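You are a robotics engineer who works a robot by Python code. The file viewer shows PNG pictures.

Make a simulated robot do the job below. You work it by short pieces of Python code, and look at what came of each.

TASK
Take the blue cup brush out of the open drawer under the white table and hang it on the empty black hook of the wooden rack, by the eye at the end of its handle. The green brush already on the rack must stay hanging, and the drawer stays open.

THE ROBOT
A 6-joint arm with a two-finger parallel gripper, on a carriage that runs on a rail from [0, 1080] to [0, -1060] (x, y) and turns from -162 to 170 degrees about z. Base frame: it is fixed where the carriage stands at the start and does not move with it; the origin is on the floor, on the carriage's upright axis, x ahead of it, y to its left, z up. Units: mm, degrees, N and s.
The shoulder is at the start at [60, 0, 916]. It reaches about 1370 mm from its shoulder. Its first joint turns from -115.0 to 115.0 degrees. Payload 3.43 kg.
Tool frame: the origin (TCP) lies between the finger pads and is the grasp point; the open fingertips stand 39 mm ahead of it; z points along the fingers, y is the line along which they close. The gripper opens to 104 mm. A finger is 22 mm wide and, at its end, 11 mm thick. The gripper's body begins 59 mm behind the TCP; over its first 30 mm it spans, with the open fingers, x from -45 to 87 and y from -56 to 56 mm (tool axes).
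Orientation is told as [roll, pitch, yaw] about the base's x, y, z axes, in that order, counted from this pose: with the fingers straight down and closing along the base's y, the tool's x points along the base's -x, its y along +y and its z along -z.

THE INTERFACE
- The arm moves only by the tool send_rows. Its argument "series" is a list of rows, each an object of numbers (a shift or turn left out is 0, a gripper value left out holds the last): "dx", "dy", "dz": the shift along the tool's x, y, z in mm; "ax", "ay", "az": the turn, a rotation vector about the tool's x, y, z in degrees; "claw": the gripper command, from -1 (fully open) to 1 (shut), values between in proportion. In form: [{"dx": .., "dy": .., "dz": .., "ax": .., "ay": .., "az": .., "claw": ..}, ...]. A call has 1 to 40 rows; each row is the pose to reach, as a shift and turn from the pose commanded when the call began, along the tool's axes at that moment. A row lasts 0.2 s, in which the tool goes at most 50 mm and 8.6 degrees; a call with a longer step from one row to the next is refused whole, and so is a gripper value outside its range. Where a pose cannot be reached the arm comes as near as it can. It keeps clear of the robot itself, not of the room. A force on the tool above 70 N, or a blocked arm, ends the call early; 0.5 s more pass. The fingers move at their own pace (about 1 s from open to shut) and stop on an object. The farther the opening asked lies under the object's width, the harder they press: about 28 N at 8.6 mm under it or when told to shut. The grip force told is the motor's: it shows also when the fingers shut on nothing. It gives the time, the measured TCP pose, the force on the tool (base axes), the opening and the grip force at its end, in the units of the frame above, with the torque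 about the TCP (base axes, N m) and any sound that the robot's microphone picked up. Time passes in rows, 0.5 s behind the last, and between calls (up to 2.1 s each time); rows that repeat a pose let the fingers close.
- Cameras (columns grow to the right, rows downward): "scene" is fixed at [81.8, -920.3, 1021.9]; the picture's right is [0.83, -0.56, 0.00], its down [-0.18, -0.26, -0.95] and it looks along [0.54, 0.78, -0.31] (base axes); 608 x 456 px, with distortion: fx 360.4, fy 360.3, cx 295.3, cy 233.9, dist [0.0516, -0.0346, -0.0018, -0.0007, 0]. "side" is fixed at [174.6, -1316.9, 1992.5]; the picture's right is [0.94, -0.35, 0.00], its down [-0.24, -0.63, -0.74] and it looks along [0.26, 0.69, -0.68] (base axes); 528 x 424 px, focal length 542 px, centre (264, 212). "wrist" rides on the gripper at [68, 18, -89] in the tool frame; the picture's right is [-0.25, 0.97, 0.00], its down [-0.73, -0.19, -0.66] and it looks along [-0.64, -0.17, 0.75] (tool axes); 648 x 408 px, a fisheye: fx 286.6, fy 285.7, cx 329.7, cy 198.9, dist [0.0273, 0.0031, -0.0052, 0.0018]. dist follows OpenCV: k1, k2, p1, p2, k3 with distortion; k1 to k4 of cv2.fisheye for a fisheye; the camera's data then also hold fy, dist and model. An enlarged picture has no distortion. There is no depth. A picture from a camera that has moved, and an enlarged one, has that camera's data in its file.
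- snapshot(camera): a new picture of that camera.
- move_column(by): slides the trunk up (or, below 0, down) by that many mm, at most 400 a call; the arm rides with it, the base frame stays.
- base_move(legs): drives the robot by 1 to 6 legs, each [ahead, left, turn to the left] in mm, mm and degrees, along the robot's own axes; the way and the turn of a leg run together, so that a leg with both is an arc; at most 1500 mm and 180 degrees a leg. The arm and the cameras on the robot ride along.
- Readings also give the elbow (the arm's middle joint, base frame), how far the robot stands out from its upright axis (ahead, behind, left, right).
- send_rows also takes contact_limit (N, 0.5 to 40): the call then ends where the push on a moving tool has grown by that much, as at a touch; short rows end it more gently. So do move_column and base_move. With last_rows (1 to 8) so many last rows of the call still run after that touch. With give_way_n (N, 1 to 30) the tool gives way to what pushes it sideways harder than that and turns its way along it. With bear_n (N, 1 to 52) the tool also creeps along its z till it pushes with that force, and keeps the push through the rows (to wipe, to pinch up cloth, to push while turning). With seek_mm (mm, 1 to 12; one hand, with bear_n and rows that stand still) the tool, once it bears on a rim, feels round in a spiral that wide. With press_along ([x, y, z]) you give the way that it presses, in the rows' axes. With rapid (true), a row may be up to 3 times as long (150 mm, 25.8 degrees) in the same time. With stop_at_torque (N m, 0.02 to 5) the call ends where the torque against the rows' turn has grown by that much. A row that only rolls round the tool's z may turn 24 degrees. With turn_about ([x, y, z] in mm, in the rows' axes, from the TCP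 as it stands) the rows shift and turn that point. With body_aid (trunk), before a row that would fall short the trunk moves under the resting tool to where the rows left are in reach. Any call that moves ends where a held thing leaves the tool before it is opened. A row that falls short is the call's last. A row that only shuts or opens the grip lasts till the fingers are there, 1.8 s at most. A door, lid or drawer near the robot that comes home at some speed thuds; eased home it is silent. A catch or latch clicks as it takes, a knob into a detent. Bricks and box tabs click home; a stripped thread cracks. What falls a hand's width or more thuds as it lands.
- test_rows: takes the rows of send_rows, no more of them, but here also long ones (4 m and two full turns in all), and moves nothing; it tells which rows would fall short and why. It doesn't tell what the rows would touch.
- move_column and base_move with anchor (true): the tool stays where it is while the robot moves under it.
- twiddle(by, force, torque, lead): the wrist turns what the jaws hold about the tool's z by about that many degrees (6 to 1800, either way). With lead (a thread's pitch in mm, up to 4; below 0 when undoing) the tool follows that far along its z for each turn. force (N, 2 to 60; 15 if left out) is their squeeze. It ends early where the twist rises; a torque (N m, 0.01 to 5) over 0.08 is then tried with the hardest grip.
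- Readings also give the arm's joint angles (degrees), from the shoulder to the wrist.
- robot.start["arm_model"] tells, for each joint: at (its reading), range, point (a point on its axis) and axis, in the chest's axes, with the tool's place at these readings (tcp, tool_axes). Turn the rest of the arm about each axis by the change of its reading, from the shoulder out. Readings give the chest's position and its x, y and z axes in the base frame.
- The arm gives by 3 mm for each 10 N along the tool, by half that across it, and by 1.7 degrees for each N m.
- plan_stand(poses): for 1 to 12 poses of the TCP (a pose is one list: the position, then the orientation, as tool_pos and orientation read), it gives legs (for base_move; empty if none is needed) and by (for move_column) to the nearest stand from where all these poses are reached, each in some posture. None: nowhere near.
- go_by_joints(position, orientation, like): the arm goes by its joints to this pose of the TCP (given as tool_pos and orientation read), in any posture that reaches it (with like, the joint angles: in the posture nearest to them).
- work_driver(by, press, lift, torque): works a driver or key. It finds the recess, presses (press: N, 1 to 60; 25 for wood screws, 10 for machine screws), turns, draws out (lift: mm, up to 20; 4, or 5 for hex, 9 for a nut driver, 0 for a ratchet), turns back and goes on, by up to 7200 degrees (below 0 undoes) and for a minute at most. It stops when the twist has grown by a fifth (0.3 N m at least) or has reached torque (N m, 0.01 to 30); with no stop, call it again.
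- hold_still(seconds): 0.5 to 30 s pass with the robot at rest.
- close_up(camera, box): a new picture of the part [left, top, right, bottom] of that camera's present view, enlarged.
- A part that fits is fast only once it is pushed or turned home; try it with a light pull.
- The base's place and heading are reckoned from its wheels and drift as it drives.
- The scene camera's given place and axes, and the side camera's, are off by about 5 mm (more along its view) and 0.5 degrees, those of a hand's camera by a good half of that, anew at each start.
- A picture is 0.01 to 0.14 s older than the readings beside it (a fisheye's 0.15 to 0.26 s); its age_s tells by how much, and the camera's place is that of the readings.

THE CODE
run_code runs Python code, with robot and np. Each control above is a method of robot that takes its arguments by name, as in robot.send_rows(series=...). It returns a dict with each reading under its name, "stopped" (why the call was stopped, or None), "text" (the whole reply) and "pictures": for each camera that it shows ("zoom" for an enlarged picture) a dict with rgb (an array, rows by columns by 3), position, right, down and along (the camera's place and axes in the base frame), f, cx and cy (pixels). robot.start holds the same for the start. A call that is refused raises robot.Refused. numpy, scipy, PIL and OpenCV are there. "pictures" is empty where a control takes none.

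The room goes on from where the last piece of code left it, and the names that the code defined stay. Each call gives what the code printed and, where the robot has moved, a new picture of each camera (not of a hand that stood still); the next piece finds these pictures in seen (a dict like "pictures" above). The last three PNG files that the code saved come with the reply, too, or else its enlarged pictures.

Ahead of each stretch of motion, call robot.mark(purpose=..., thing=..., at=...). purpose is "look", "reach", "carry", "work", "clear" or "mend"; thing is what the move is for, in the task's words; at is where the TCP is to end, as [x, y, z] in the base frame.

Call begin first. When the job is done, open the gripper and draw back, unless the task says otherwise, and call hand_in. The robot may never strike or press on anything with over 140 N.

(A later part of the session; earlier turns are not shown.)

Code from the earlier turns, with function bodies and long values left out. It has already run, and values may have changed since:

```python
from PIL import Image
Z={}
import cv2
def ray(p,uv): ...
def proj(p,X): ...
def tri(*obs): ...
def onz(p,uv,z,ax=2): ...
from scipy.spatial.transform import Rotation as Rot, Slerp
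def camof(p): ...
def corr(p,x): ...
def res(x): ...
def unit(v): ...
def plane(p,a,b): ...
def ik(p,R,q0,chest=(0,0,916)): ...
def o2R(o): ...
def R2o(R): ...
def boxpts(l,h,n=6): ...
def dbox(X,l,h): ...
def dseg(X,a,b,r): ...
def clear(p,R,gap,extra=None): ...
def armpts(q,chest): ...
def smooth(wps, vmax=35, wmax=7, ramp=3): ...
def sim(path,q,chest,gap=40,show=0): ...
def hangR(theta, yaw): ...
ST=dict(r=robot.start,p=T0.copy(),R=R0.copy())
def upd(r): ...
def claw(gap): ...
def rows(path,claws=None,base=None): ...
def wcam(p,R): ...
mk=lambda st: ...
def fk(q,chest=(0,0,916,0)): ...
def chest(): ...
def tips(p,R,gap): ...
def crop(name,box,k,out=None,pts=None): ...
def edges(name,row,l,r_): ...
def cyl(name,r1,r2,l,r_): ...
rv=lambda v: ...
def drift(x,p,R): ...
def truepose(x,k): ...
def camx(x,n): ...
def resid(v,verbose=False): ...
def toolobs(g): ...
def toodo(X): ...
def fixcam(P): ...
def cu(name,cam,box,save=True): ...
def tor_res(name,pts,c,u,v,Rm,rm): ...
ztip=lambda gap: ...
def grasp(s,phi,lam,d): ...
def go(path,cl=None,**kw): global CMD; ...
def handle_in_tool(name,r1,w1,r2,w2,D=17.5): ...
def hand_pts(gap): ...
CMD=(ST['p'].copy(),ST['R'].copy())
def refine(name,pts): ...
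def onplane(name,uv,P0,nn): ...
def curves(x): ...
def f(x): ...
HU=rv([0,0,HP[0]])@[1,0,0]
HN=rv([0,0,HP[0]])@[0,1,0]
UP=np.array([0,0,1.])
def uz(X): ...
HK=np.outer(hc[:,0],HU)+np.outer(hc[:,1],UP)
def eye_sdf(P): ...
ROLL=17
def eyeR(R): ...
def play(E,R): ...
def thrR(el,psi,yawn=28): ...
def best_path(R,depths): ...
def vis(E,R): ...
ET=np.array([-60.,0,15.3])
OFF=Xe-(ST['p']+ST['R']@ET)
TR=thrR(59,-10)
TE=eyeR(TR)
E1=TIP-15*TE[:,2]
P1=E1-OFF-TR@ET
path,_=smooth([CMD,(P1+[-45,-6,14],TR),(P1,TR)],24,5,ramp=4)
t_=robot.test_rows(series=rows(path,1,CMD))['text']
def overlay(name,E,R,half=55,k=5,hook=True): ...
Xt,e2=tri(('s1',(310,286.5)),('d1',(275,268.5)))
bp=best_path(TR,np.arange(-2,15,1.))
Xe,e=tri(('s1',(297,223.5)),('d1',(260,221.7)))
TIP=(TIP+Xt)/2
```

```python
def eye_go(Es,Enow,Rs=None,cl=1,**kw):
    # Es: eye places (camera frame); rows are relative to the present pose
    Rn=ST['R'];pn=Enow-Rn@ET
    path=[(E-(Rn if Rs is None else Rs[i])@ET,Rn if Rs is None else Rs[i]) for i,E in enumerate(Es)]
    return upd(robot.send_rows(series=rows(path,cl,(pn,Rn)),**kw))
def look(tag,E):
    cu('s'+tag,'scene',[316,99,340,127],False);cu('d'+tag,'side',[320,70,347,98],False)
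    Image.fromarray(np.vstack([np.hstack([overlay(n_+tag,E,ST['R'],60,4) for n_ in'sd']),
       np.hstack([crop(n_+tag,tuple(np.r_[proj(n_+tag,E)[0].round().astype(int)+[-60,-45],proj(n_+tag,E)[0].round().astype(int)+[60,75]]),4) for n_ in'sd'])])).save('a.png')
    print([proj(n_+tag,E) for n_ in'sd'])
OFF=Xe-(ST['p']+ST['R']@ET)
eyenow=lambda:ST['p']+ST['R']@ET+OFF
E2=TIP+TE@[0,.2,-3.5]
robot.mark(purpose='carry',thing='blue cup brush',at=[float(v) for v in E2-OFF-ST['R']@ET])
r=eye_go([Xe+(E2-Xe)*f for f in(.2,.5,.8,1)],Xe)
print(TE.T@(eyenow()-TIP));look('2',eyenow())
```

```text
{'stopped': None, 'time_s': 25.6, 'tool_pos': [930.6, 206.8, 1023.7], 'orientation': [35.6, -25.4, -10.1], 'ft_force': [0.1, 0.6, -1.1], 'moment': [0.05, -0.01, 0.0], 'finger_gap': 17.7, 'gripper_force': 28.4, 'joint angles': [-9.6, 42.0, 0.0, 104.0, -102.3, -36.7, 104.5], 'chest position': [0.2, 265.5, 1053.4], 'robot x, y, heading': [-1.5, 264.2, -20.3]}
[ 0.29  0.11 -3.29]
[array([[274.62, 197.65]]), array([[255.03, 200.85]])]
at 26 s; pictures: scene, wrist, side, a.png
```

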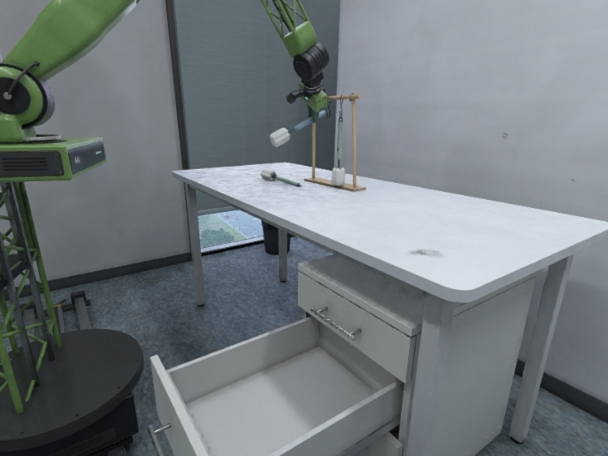

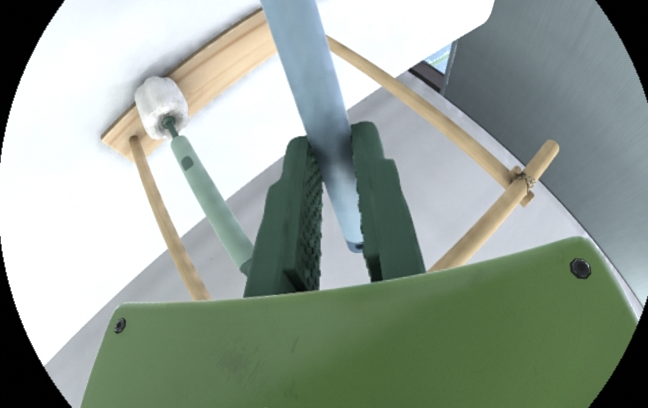

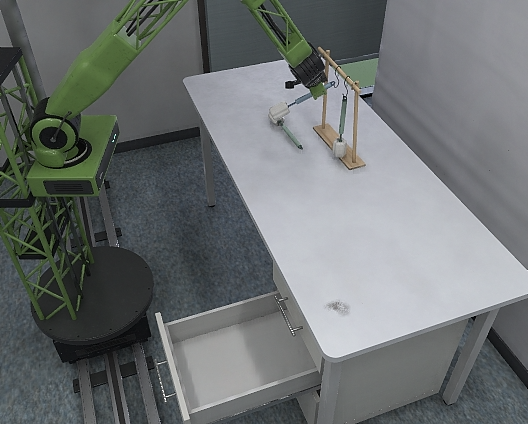

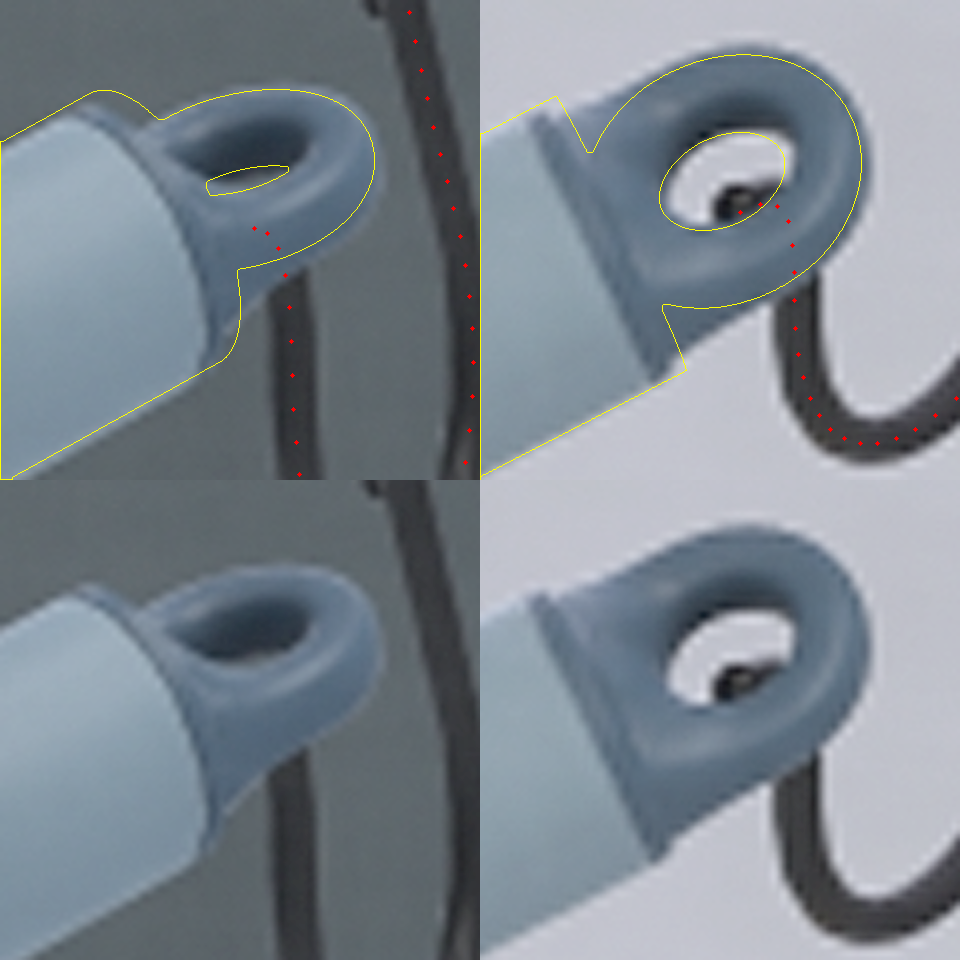

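```python
Xe,e=tri(('s2',(276.6,197.2)),('d2',(257.3,200.1)));print(TE.T@(Xe-TIP),e)
OFF=Xe-(ST['p']+ST['R']@ET)
Es=[TIP+TE@v for v in[(-.2,.2,-1.8),(-.6,.3,0),(-1.1,.7,2),(-1.8,1.1,4),(-2.1,1.5,6),(-1.8,1.2,8.5),(-1,.6,11),(-.4,.2,13)]]
print([round(float(play(E-TIP,ST['R'])[0]),1) for E in Es])
robot.mark(purpose='carry',thing='blue cup brush',at=[float(v) for v in Es[-1]-OFF-ST['R']@ET])
r=eye_go(Es,Xe,contact_limit=4)
print(TE.T@(eyenow()-TIP));look('3',eyenow())
```

```text
[-0.12 -0.17 -3.38] [0.0, 0.0]
[1.9, 1.3, 1.1, 1.5, 2.1, 2.0, 2.1, 2.1]
{'stopped': None, 'time_s': 27.5, 'tool_pos': [938.1, 211.4, 1008.7], 'orientation': [35.6, -25.4, -10.1], 'ft_force': [0.0, -0.2, -0.4], 'moment': [-0.03, 0.02, 0.01], 'finger_gap': 17.7, 'gripper_force': 28.3, 'joint angles': [-10.1, 43.3, 0.0, 103.2, -101.2, -36.3, 103.6], 'chest position': [0.0, 265.7, 1053.4], 'robot x, y, heading': [-1.5, 264.2, -20.3]}
[ 0.34  0.17 14.  ]
[array([[286.66, 261.87]]), array([[272.01, 243.2 ]])]
at 28 s; pictures: scene, wrist, side, a.png
```

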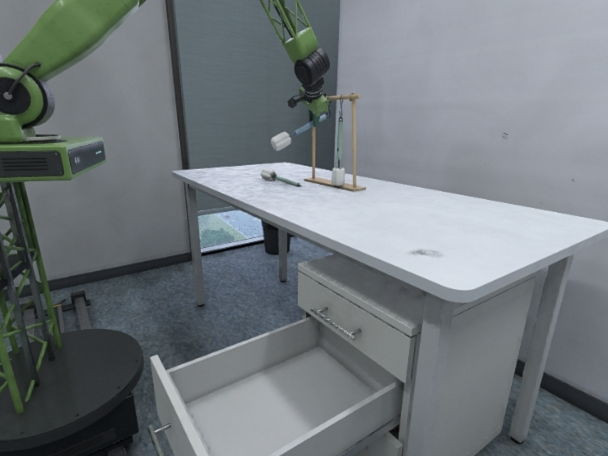

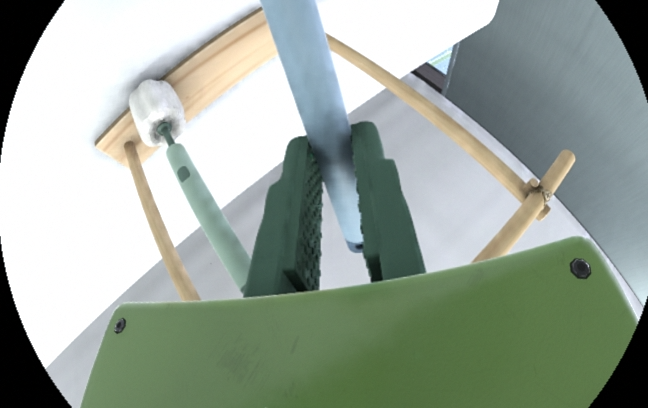

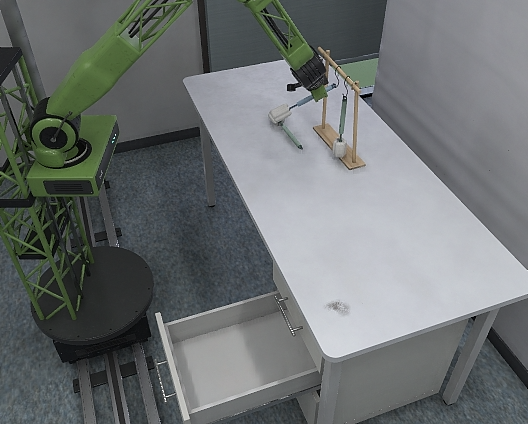

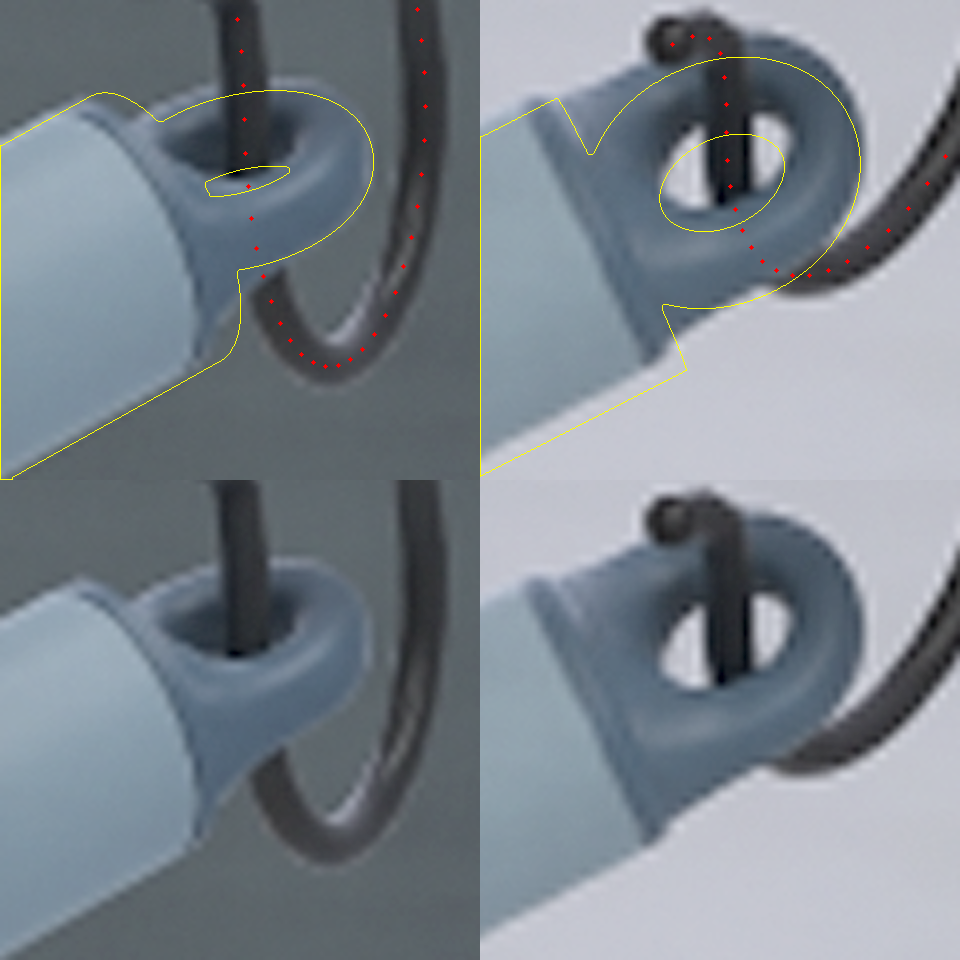

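```python
Xe,e=tri(('s3',(286.0,259.5)),('d3',(273.0,238.3)));print(TE.T@(Xe-TIP),e,uz(Xe),(Xe-TIP)@HN)
cu('sR','scene',[255,88,375,198]);cu('dR','side',[255,65,375,175])
```

```text
[-0.22  1.18 13.91] [0.0, 0.0] [[  7.89 -11.49]] 0.8463539225353938
at 28 s; pictures: sR.png, dR.png
```

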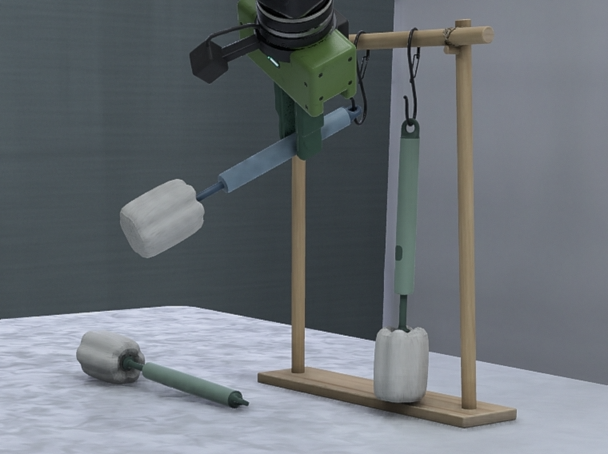

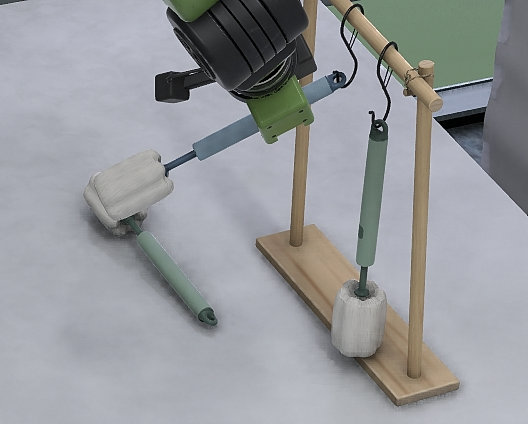

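```python
M={}
for n_,o in dict(bend=[('sR',(133,233)),('dR',(105,197))],bht=[('sR',(224,183)),('dR',(197,152))],pb=[('sR',(469,407)),('dR',(414,374))],pf=[('sR',(298,371)),('dR',(296,243))],
   c1=[('sR',(466,418)),('dR',(397,399))],c2=[('sR',(259,373)),('dR',(256,239))],se=[('sR',(242,402)),('dR',(211,321))],sh=[('sR',(146,371)),('dR',(144,237))],
   ge=[('sR',(411,128)),('dR',(380,128))],gh=[('sR',(404,293)),('dR',(365,262))]).items():
    M[n_],e=tri(*o);print(n_,M[n_],e)
print('blue in tool',ST['R'].T@(M['bend']-Xe),ST['R'].T@(M['bht']-Xe),'green bottom',onz('sR',(401,401),M['gh'][1],1))
OFF=Xe-(ST['p']+ST['R']@ET)
FR=rv([0,0,8])@hangR(1,ROLL)
SL=Slerp([0,1],Rot.from_matrix([ST['R'],FR]))
N_=16;fs=(1-np.cos(np.pi*np.arange(1,N_+1)/N_))/2*.6+.4*np.arange(1,N_+1)/N_
Rs=[SL(min(f,1)).as_matrix() for f in fs]
Es=[]
for f in fs:
    a=np.radians(191+79*(1-(1-min(f,1))**1.25));rad=14.1+.6*f
    Es.append(TIP+HU*(21.4+rad*np.cos(a))+UP*(-8.8+rad*np.sin(a)))
ENV2=dict(green=lambda X:dseg(X,M['ge'],M['gh'],9),gsp=lambda X:dseg(X,M['gh']-[0,0,40],M['gh']-[0,0,100],26),spare=lambda X:dseg(X,M['se'],M['sh'],9),
  post1=lambda X:dseg(X,M['pb'],[1022,92,1094],8),post2=lambda X:dseg(X,M['pf'],[1028,331,1094],8),bar=lambda X:dseg(X,[1009,47,1081],[1017,385,1081],9))
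def clear2(p,R,gap):
    return sorted((round(float((f(p+P@R.T)-r_).min()),1),n_,e) for n_,(P,r_) in hand_pts(gap).items() for e,f in ENV2.items())
q=np.array(ST['r']['joint angles']);BL=np.linalg.norm(M['bend']-Xe)
for E,R in zip(Es,Rs):
    q,e=ik(E-OFF-R@ET,R,q,chest());low=E[2]+BL*R[2,0]-24*np.hypot(R[0,0],R[1,0])
    print(E,round(float(play(E-TIP,R)[0]),1),q.round(),round(low,1),clear2(E-R@ET,R,18)[:2])
print(clear2(E-R@ET,R,45)[:3],vis(E,R))
```

```text
bend [788.12 252.5  917.36] [0.1, 0.1]
bht [872.39 232.99 959.  ] [0.2, 0.2]
pb [1043.75   81.38  761.83] [0.4, 0.4]
pf [1032.58  326.79  762.1 ] [0.5, 0.5]
c1 [1011.94   52.78  760.14] [0.7, 0.7]
c2 [998.2  350.15 760.19] [0.4, 0.4]
se [897.01 236.33 757.47] [0.3, 0.3]
sh [884.45 387.48 766.95] [1.2, 1.2]
ge [1010.75  140.66 1006.64] [0.1, 0.1]
gh [1010.36  140.4   861.91] [0.0, 0.0]
blue in tool [240.01   3.22   2.8 ] [144.11  -0.05  -0.23] green bottom [1012.04  140.4   761.64]
[1000.89  209.49 1019.95] 2.0 [-10.  43.   0. 104. -98. -36.  99.] 888.3 [(50.7, 'handle', 'bar'), (54.6, 'box', 'bar')]
[1001.12  209.61 1018.97] 2.2 [-10.  44.   0. 105. -92. -36.  92.] 878.0 [(51.9, 'handle', 'bar'), (55.1, 'handle', 'green')]
[1001.48  209.81 1017.78] 2.3 [-10.  44.   0. 106. -85. -36.  84.] 865.6 [(53.3, 'handle', 'bar'), (54.9, 'handle', 'green')]
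[1002.02  210.09 1016.46] 2.3 [-10.  44.   0. 107. -78. -37.  75.] 851.7 [(54.7, 'handle', 'green'), (54.9, 'handle', 'bar')]
[1002.75  210.49 1015.06] 2.2 [-10.  45.   0. 109. -70. -38.  64.] 837.1 [(54.7, 'handle', 'green'), (56.5, 'handle', 'bar')]
[1003.68  210.98 1013.69] 2.2 [-10.  46.   0. 110. -62. -41.  55.] 822.4 [(54.7, 'handle', 'green'), (57.8, 'fing', 'green')]
[1004.79  211.57 1012.42] 2.2 [-10.  47.   0. 111. -55. -45.  46.] 808.7 [(39.0, 'sponge', 'spare'), (54.9, 'fing', 'green')]
[1006.02  212.23 1011.32] 2.2 [-10.  48.   0. 111. -50. -49.  38.] 796.5 [(18.6, 'sponge', 'spare'), (52.0, 'fing', 'green')]
[1007.3   212.91 1010.43] 2.1 [-10.  49.   0. 112. -46. -54.  31.] 786.4 [(3.4, 'sponge', 'spare'), (49.1, 'fing', 'green')]
[1008.57  213.59 1009.76] 2.0 [-10.  51.   0. 112. -42. -59.  25.] 778.5 [(1.0, 'sponge', 'spare'), (46.6, 'fing', 'green')]
[1009.75  214.22 1009.29] 1.9 [-10.  52.   0. 112. -40. -63.  21.] 773.0 [(11.7, 'sponge', 'spare'), (44.5, 'fing', 'green')]
[1010.79  214.77 1008.99] 1.9 [-11.  53.   0. 111. -38. -67.  17.] 769.7 [(27.5, 'sponge', 'spare'), (37.1, 'sponge', 'gsp')]
[1011.65  215.23 1008.82] 1.8 [-11.  55.   0. 111. -37. -71.  14.] 768.0 [(30.0, 'sponge', 'gsp'), (39.3, 'body', 'green')]
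[1012.3   215.58 1008.73] 1.8 [-11.  56.   0. 110. -36. -74.  11.] 767.5 [(25.2, 'sponge', 'gsp'), (36.8, 'body', 'green')]
[1012.75  215.82 1008.69] 1.8 [-11.  56.   0. 110. -36. -76.   9.] 767.7 [(22.4, 'sponge', 'gsp'), (34.9, 'body', 'green')]
[1012.98  215.94 1008.67] 1.8 [-11.  57.   0. 110. -36. -78.   8.] 768.2 [(20.9, 'sponge', 'gsp'), (33.5, 'body', 'green')]
[(20.9, 'sponge', 'gsp'), (23.2, 'fing', 'green'), (33.5, 'body', 'green')] [np.float64(24.0), np.float64(58.6)]
at 28 s; pictures: none, as the robot has not moved
```

```python
Rn=ST['R'];t_=robot.test_rows(series=rows([(E-R@ET,R) for E,R in zip(Es,Rs)],1,(Xe-Rn@ET,Rn)))['text'];print(t_);assert 'every' in t_
robot.mark(purpose='carry',thing='blue cup brush',at=[float(v) for v in Es[-1]-OFF-Rs[-1]@ET])
r=eye_go(Es,Xe,Rs,contact_limit=5)
print(eyenow(),Es[-1]);look('4',eyenow())
```

```text
every row is in reach
{'stopped': None, 'time_s': 31.7, 'tool_pos': [996.3, 207.7, 951.4], 'orientation': [-1.2, -88.9, 26.5], 'ft_force': [0.3, 0.6, -0.7], 'moment': [0.02, 0.02, -0.01], 'finger_gap': 17.7, 'gripper_force': 28.2, 'joint angles': [-10.6, 57.0, 0.0, 109.5, -35.8, -77.9, 7.8], 'chest position': [0.2, 265.5, 1053.4], 'robot x, y, heading': [-1.5, 264.2, -20.3]}
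[1013.54  215.35 1008.57] [1012.98  215.94 1008.67]
[array([[312.17, 310.7 ]]), array([[308.16, 264.83]])]
at 32 s; pictures: scene, wrist, side, a.png
```

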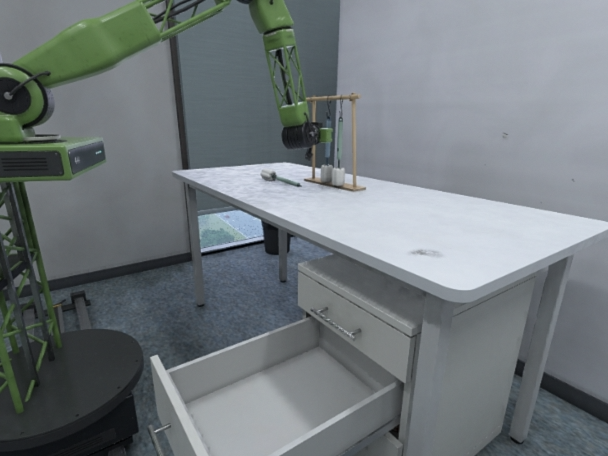

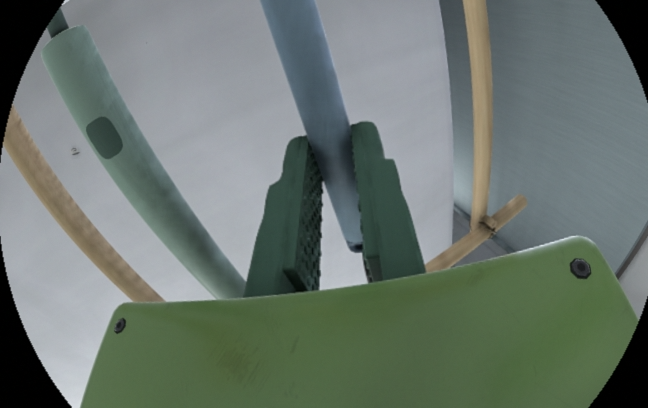

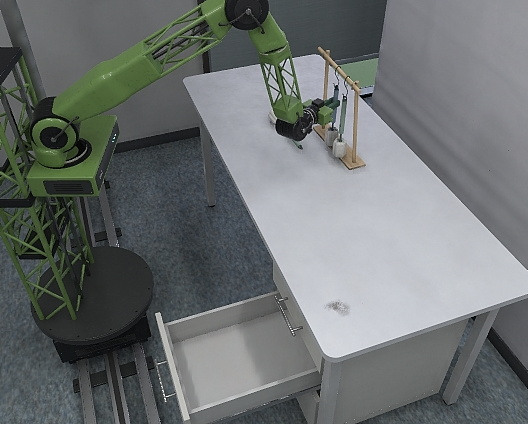

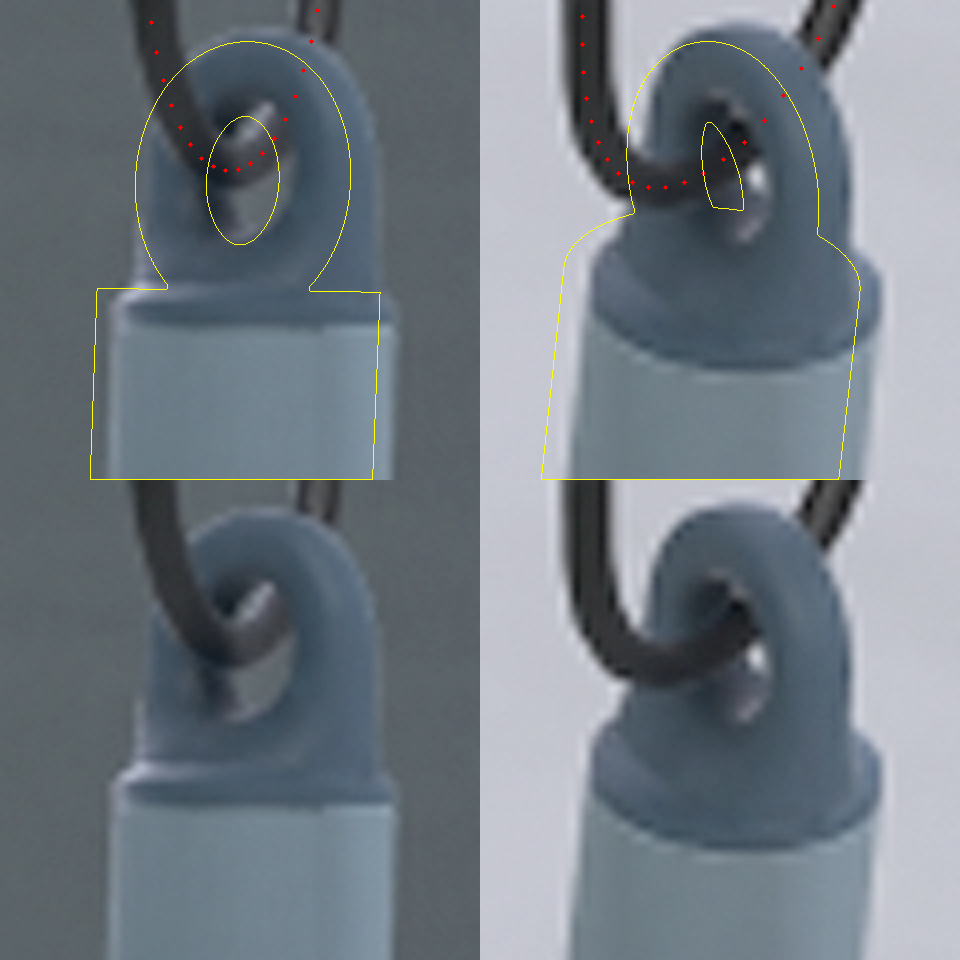

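```python
p0,Rc=ST['p'].copy(),ST['R'].copy();p1=p0+[-.8,0,-1.8]
robot.mark(purpose='carry',thing='blue cup brush',at=[float(v) for v in p1])
upd(robot.send_rows(series=rows([(p1,Rc)],1,(p0,Rc))))
back=[(p1,Rc)]+smooth([(p1,Rc),(p1-50*Rc[:,2],Rc),(p1-170*Rc[:,2]+[0,0,35],Rc)],28,5,ramp=4)[0]
t_=robot.test_rows(series=rows(back,claw(44),(p1,Rc)))['text'];print(t_);assert 'every' in t_
robot.mark(purpose='clear',thing='blue cup brush',at=[float(v) for v in back[-1][0]])
cl=[claw(44) if np.linalg.norm(p-p1)<100 else -1 for p,_ in back]
r=upd(robot.send_rows(series=rows(back,cl,(p1,Rc))));print(r['text'])
cu('sE','scene',[255,88,375,198]);cu('sE2','scene',[318,88,353,128]);cu('dE','side',[320,62,360,107])
```

```text
{'stopped': None, 'time_s': 32.1, 'tool_pos': [996.2, 208.3, 948.2], 'orientation': [-0.3, -88.9, 25.5], 'ft_force': [-0.2, -0.2, -0.5], 'moment': [0.01, 0.01, 0.0], 'finger_gap': 17.7, 'gripper_force': 28.3, 'joint angles': [-10.6, 57.2, 0.0, 109.5, -35.8, -78.0, 7.7], 'chest position': [0.1, 265.5, 1053.4], 'robot x, y, heading': [-1.5, 264.2, -20.3]}
every row is in reach
{'stopped': None, 'time_s': 35.2, 'tool_pos': [840.4, 136.4, 988.4], 'orientation': [12.4, -89.1, 12.5], 'ft_force': [0.6, 0.5, -0.3], 'moment': [-0.02, 0.01, -0.01], 'finger_gap': 104.1, 'gripper_force': 0.1, 'joint angles': [-1.8, 51.2, 0.0, 127.5, -43.6, -88.1, 1.1], 'chest position': [0.1, 265.6, 1053.4], 'robot x, y, heading': [-1.5, 264.2, -20.3]}
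time_s: 35.2
tool_pos: [840.4, 136.4, 988.4]
orientation: [12.4, -89.1, 12.5]
ft_force: [0.6, 0.5, -0.3]
moment: [-0.02, 0.01, -0.01]
finger_gap: 104.1
gripper_force: 0.1
joint angles: [-1.8, 51.2, 0.0, 127.5, -43.6, -88.1, 1.1]
elbow: [592.4, 62.9, 1451.0]
joints allow a turn about the tool's z of: [170.0, -170.0]
trunk travel left (down, up): [-670.0, 320.0]
robot x, y, heading: [-1.5, 264.2, -20.3]
stands out: [906.0, 489.0, 1027.0, 1505.0]
chest position: [0.1, 265.6, 1053.4]
chest axes: [[0.9378, -0.3472, 0.0], [0.3472, 0.9378, 0.0], [0.0, 0.0, 1.0]]
at 35 s; pictures: scene, wrist, side, sE.png, sE2.png, dE.png
```

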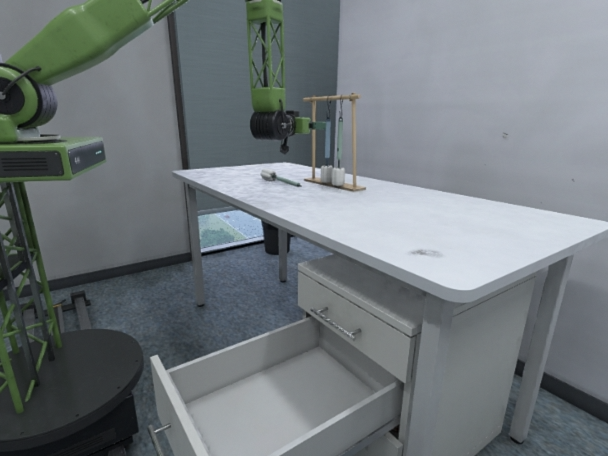

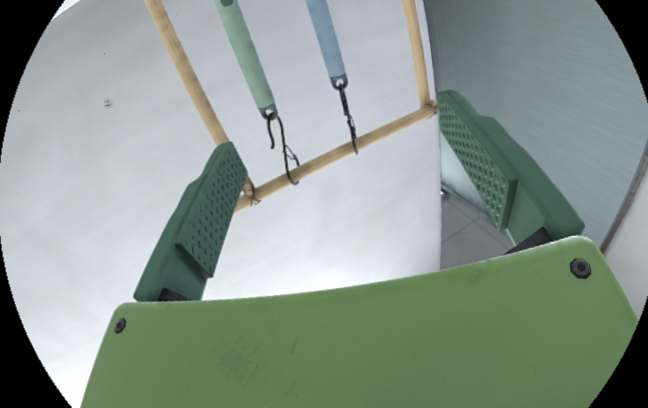

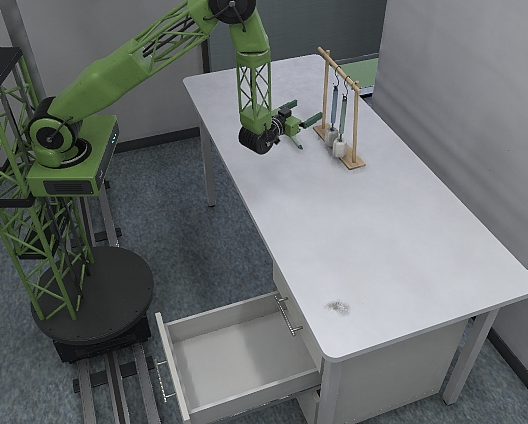

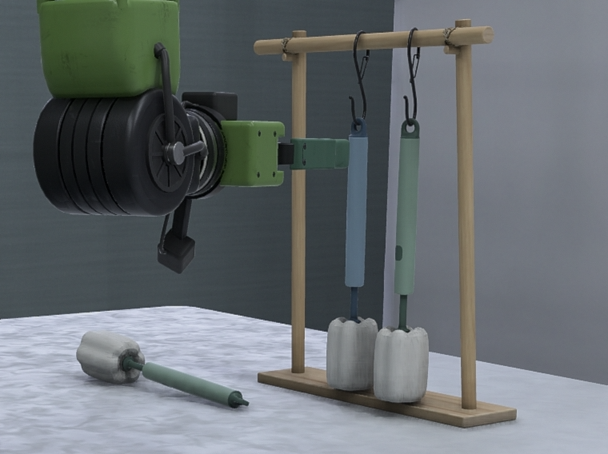

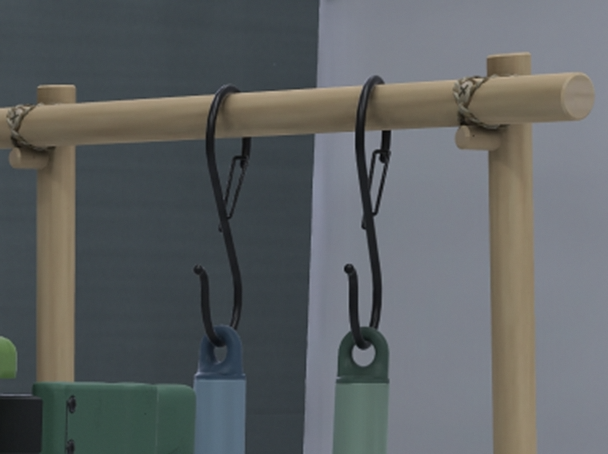

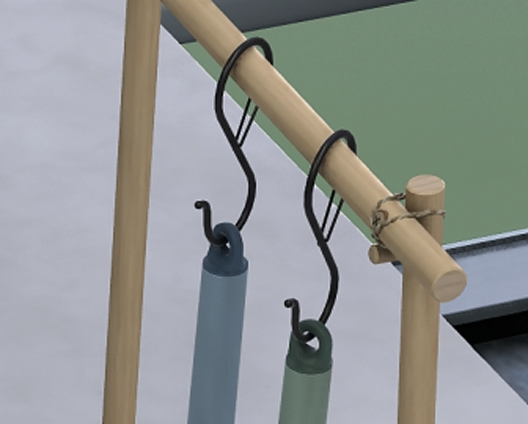

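Request:
hand_in()

```text
Handed in.
```

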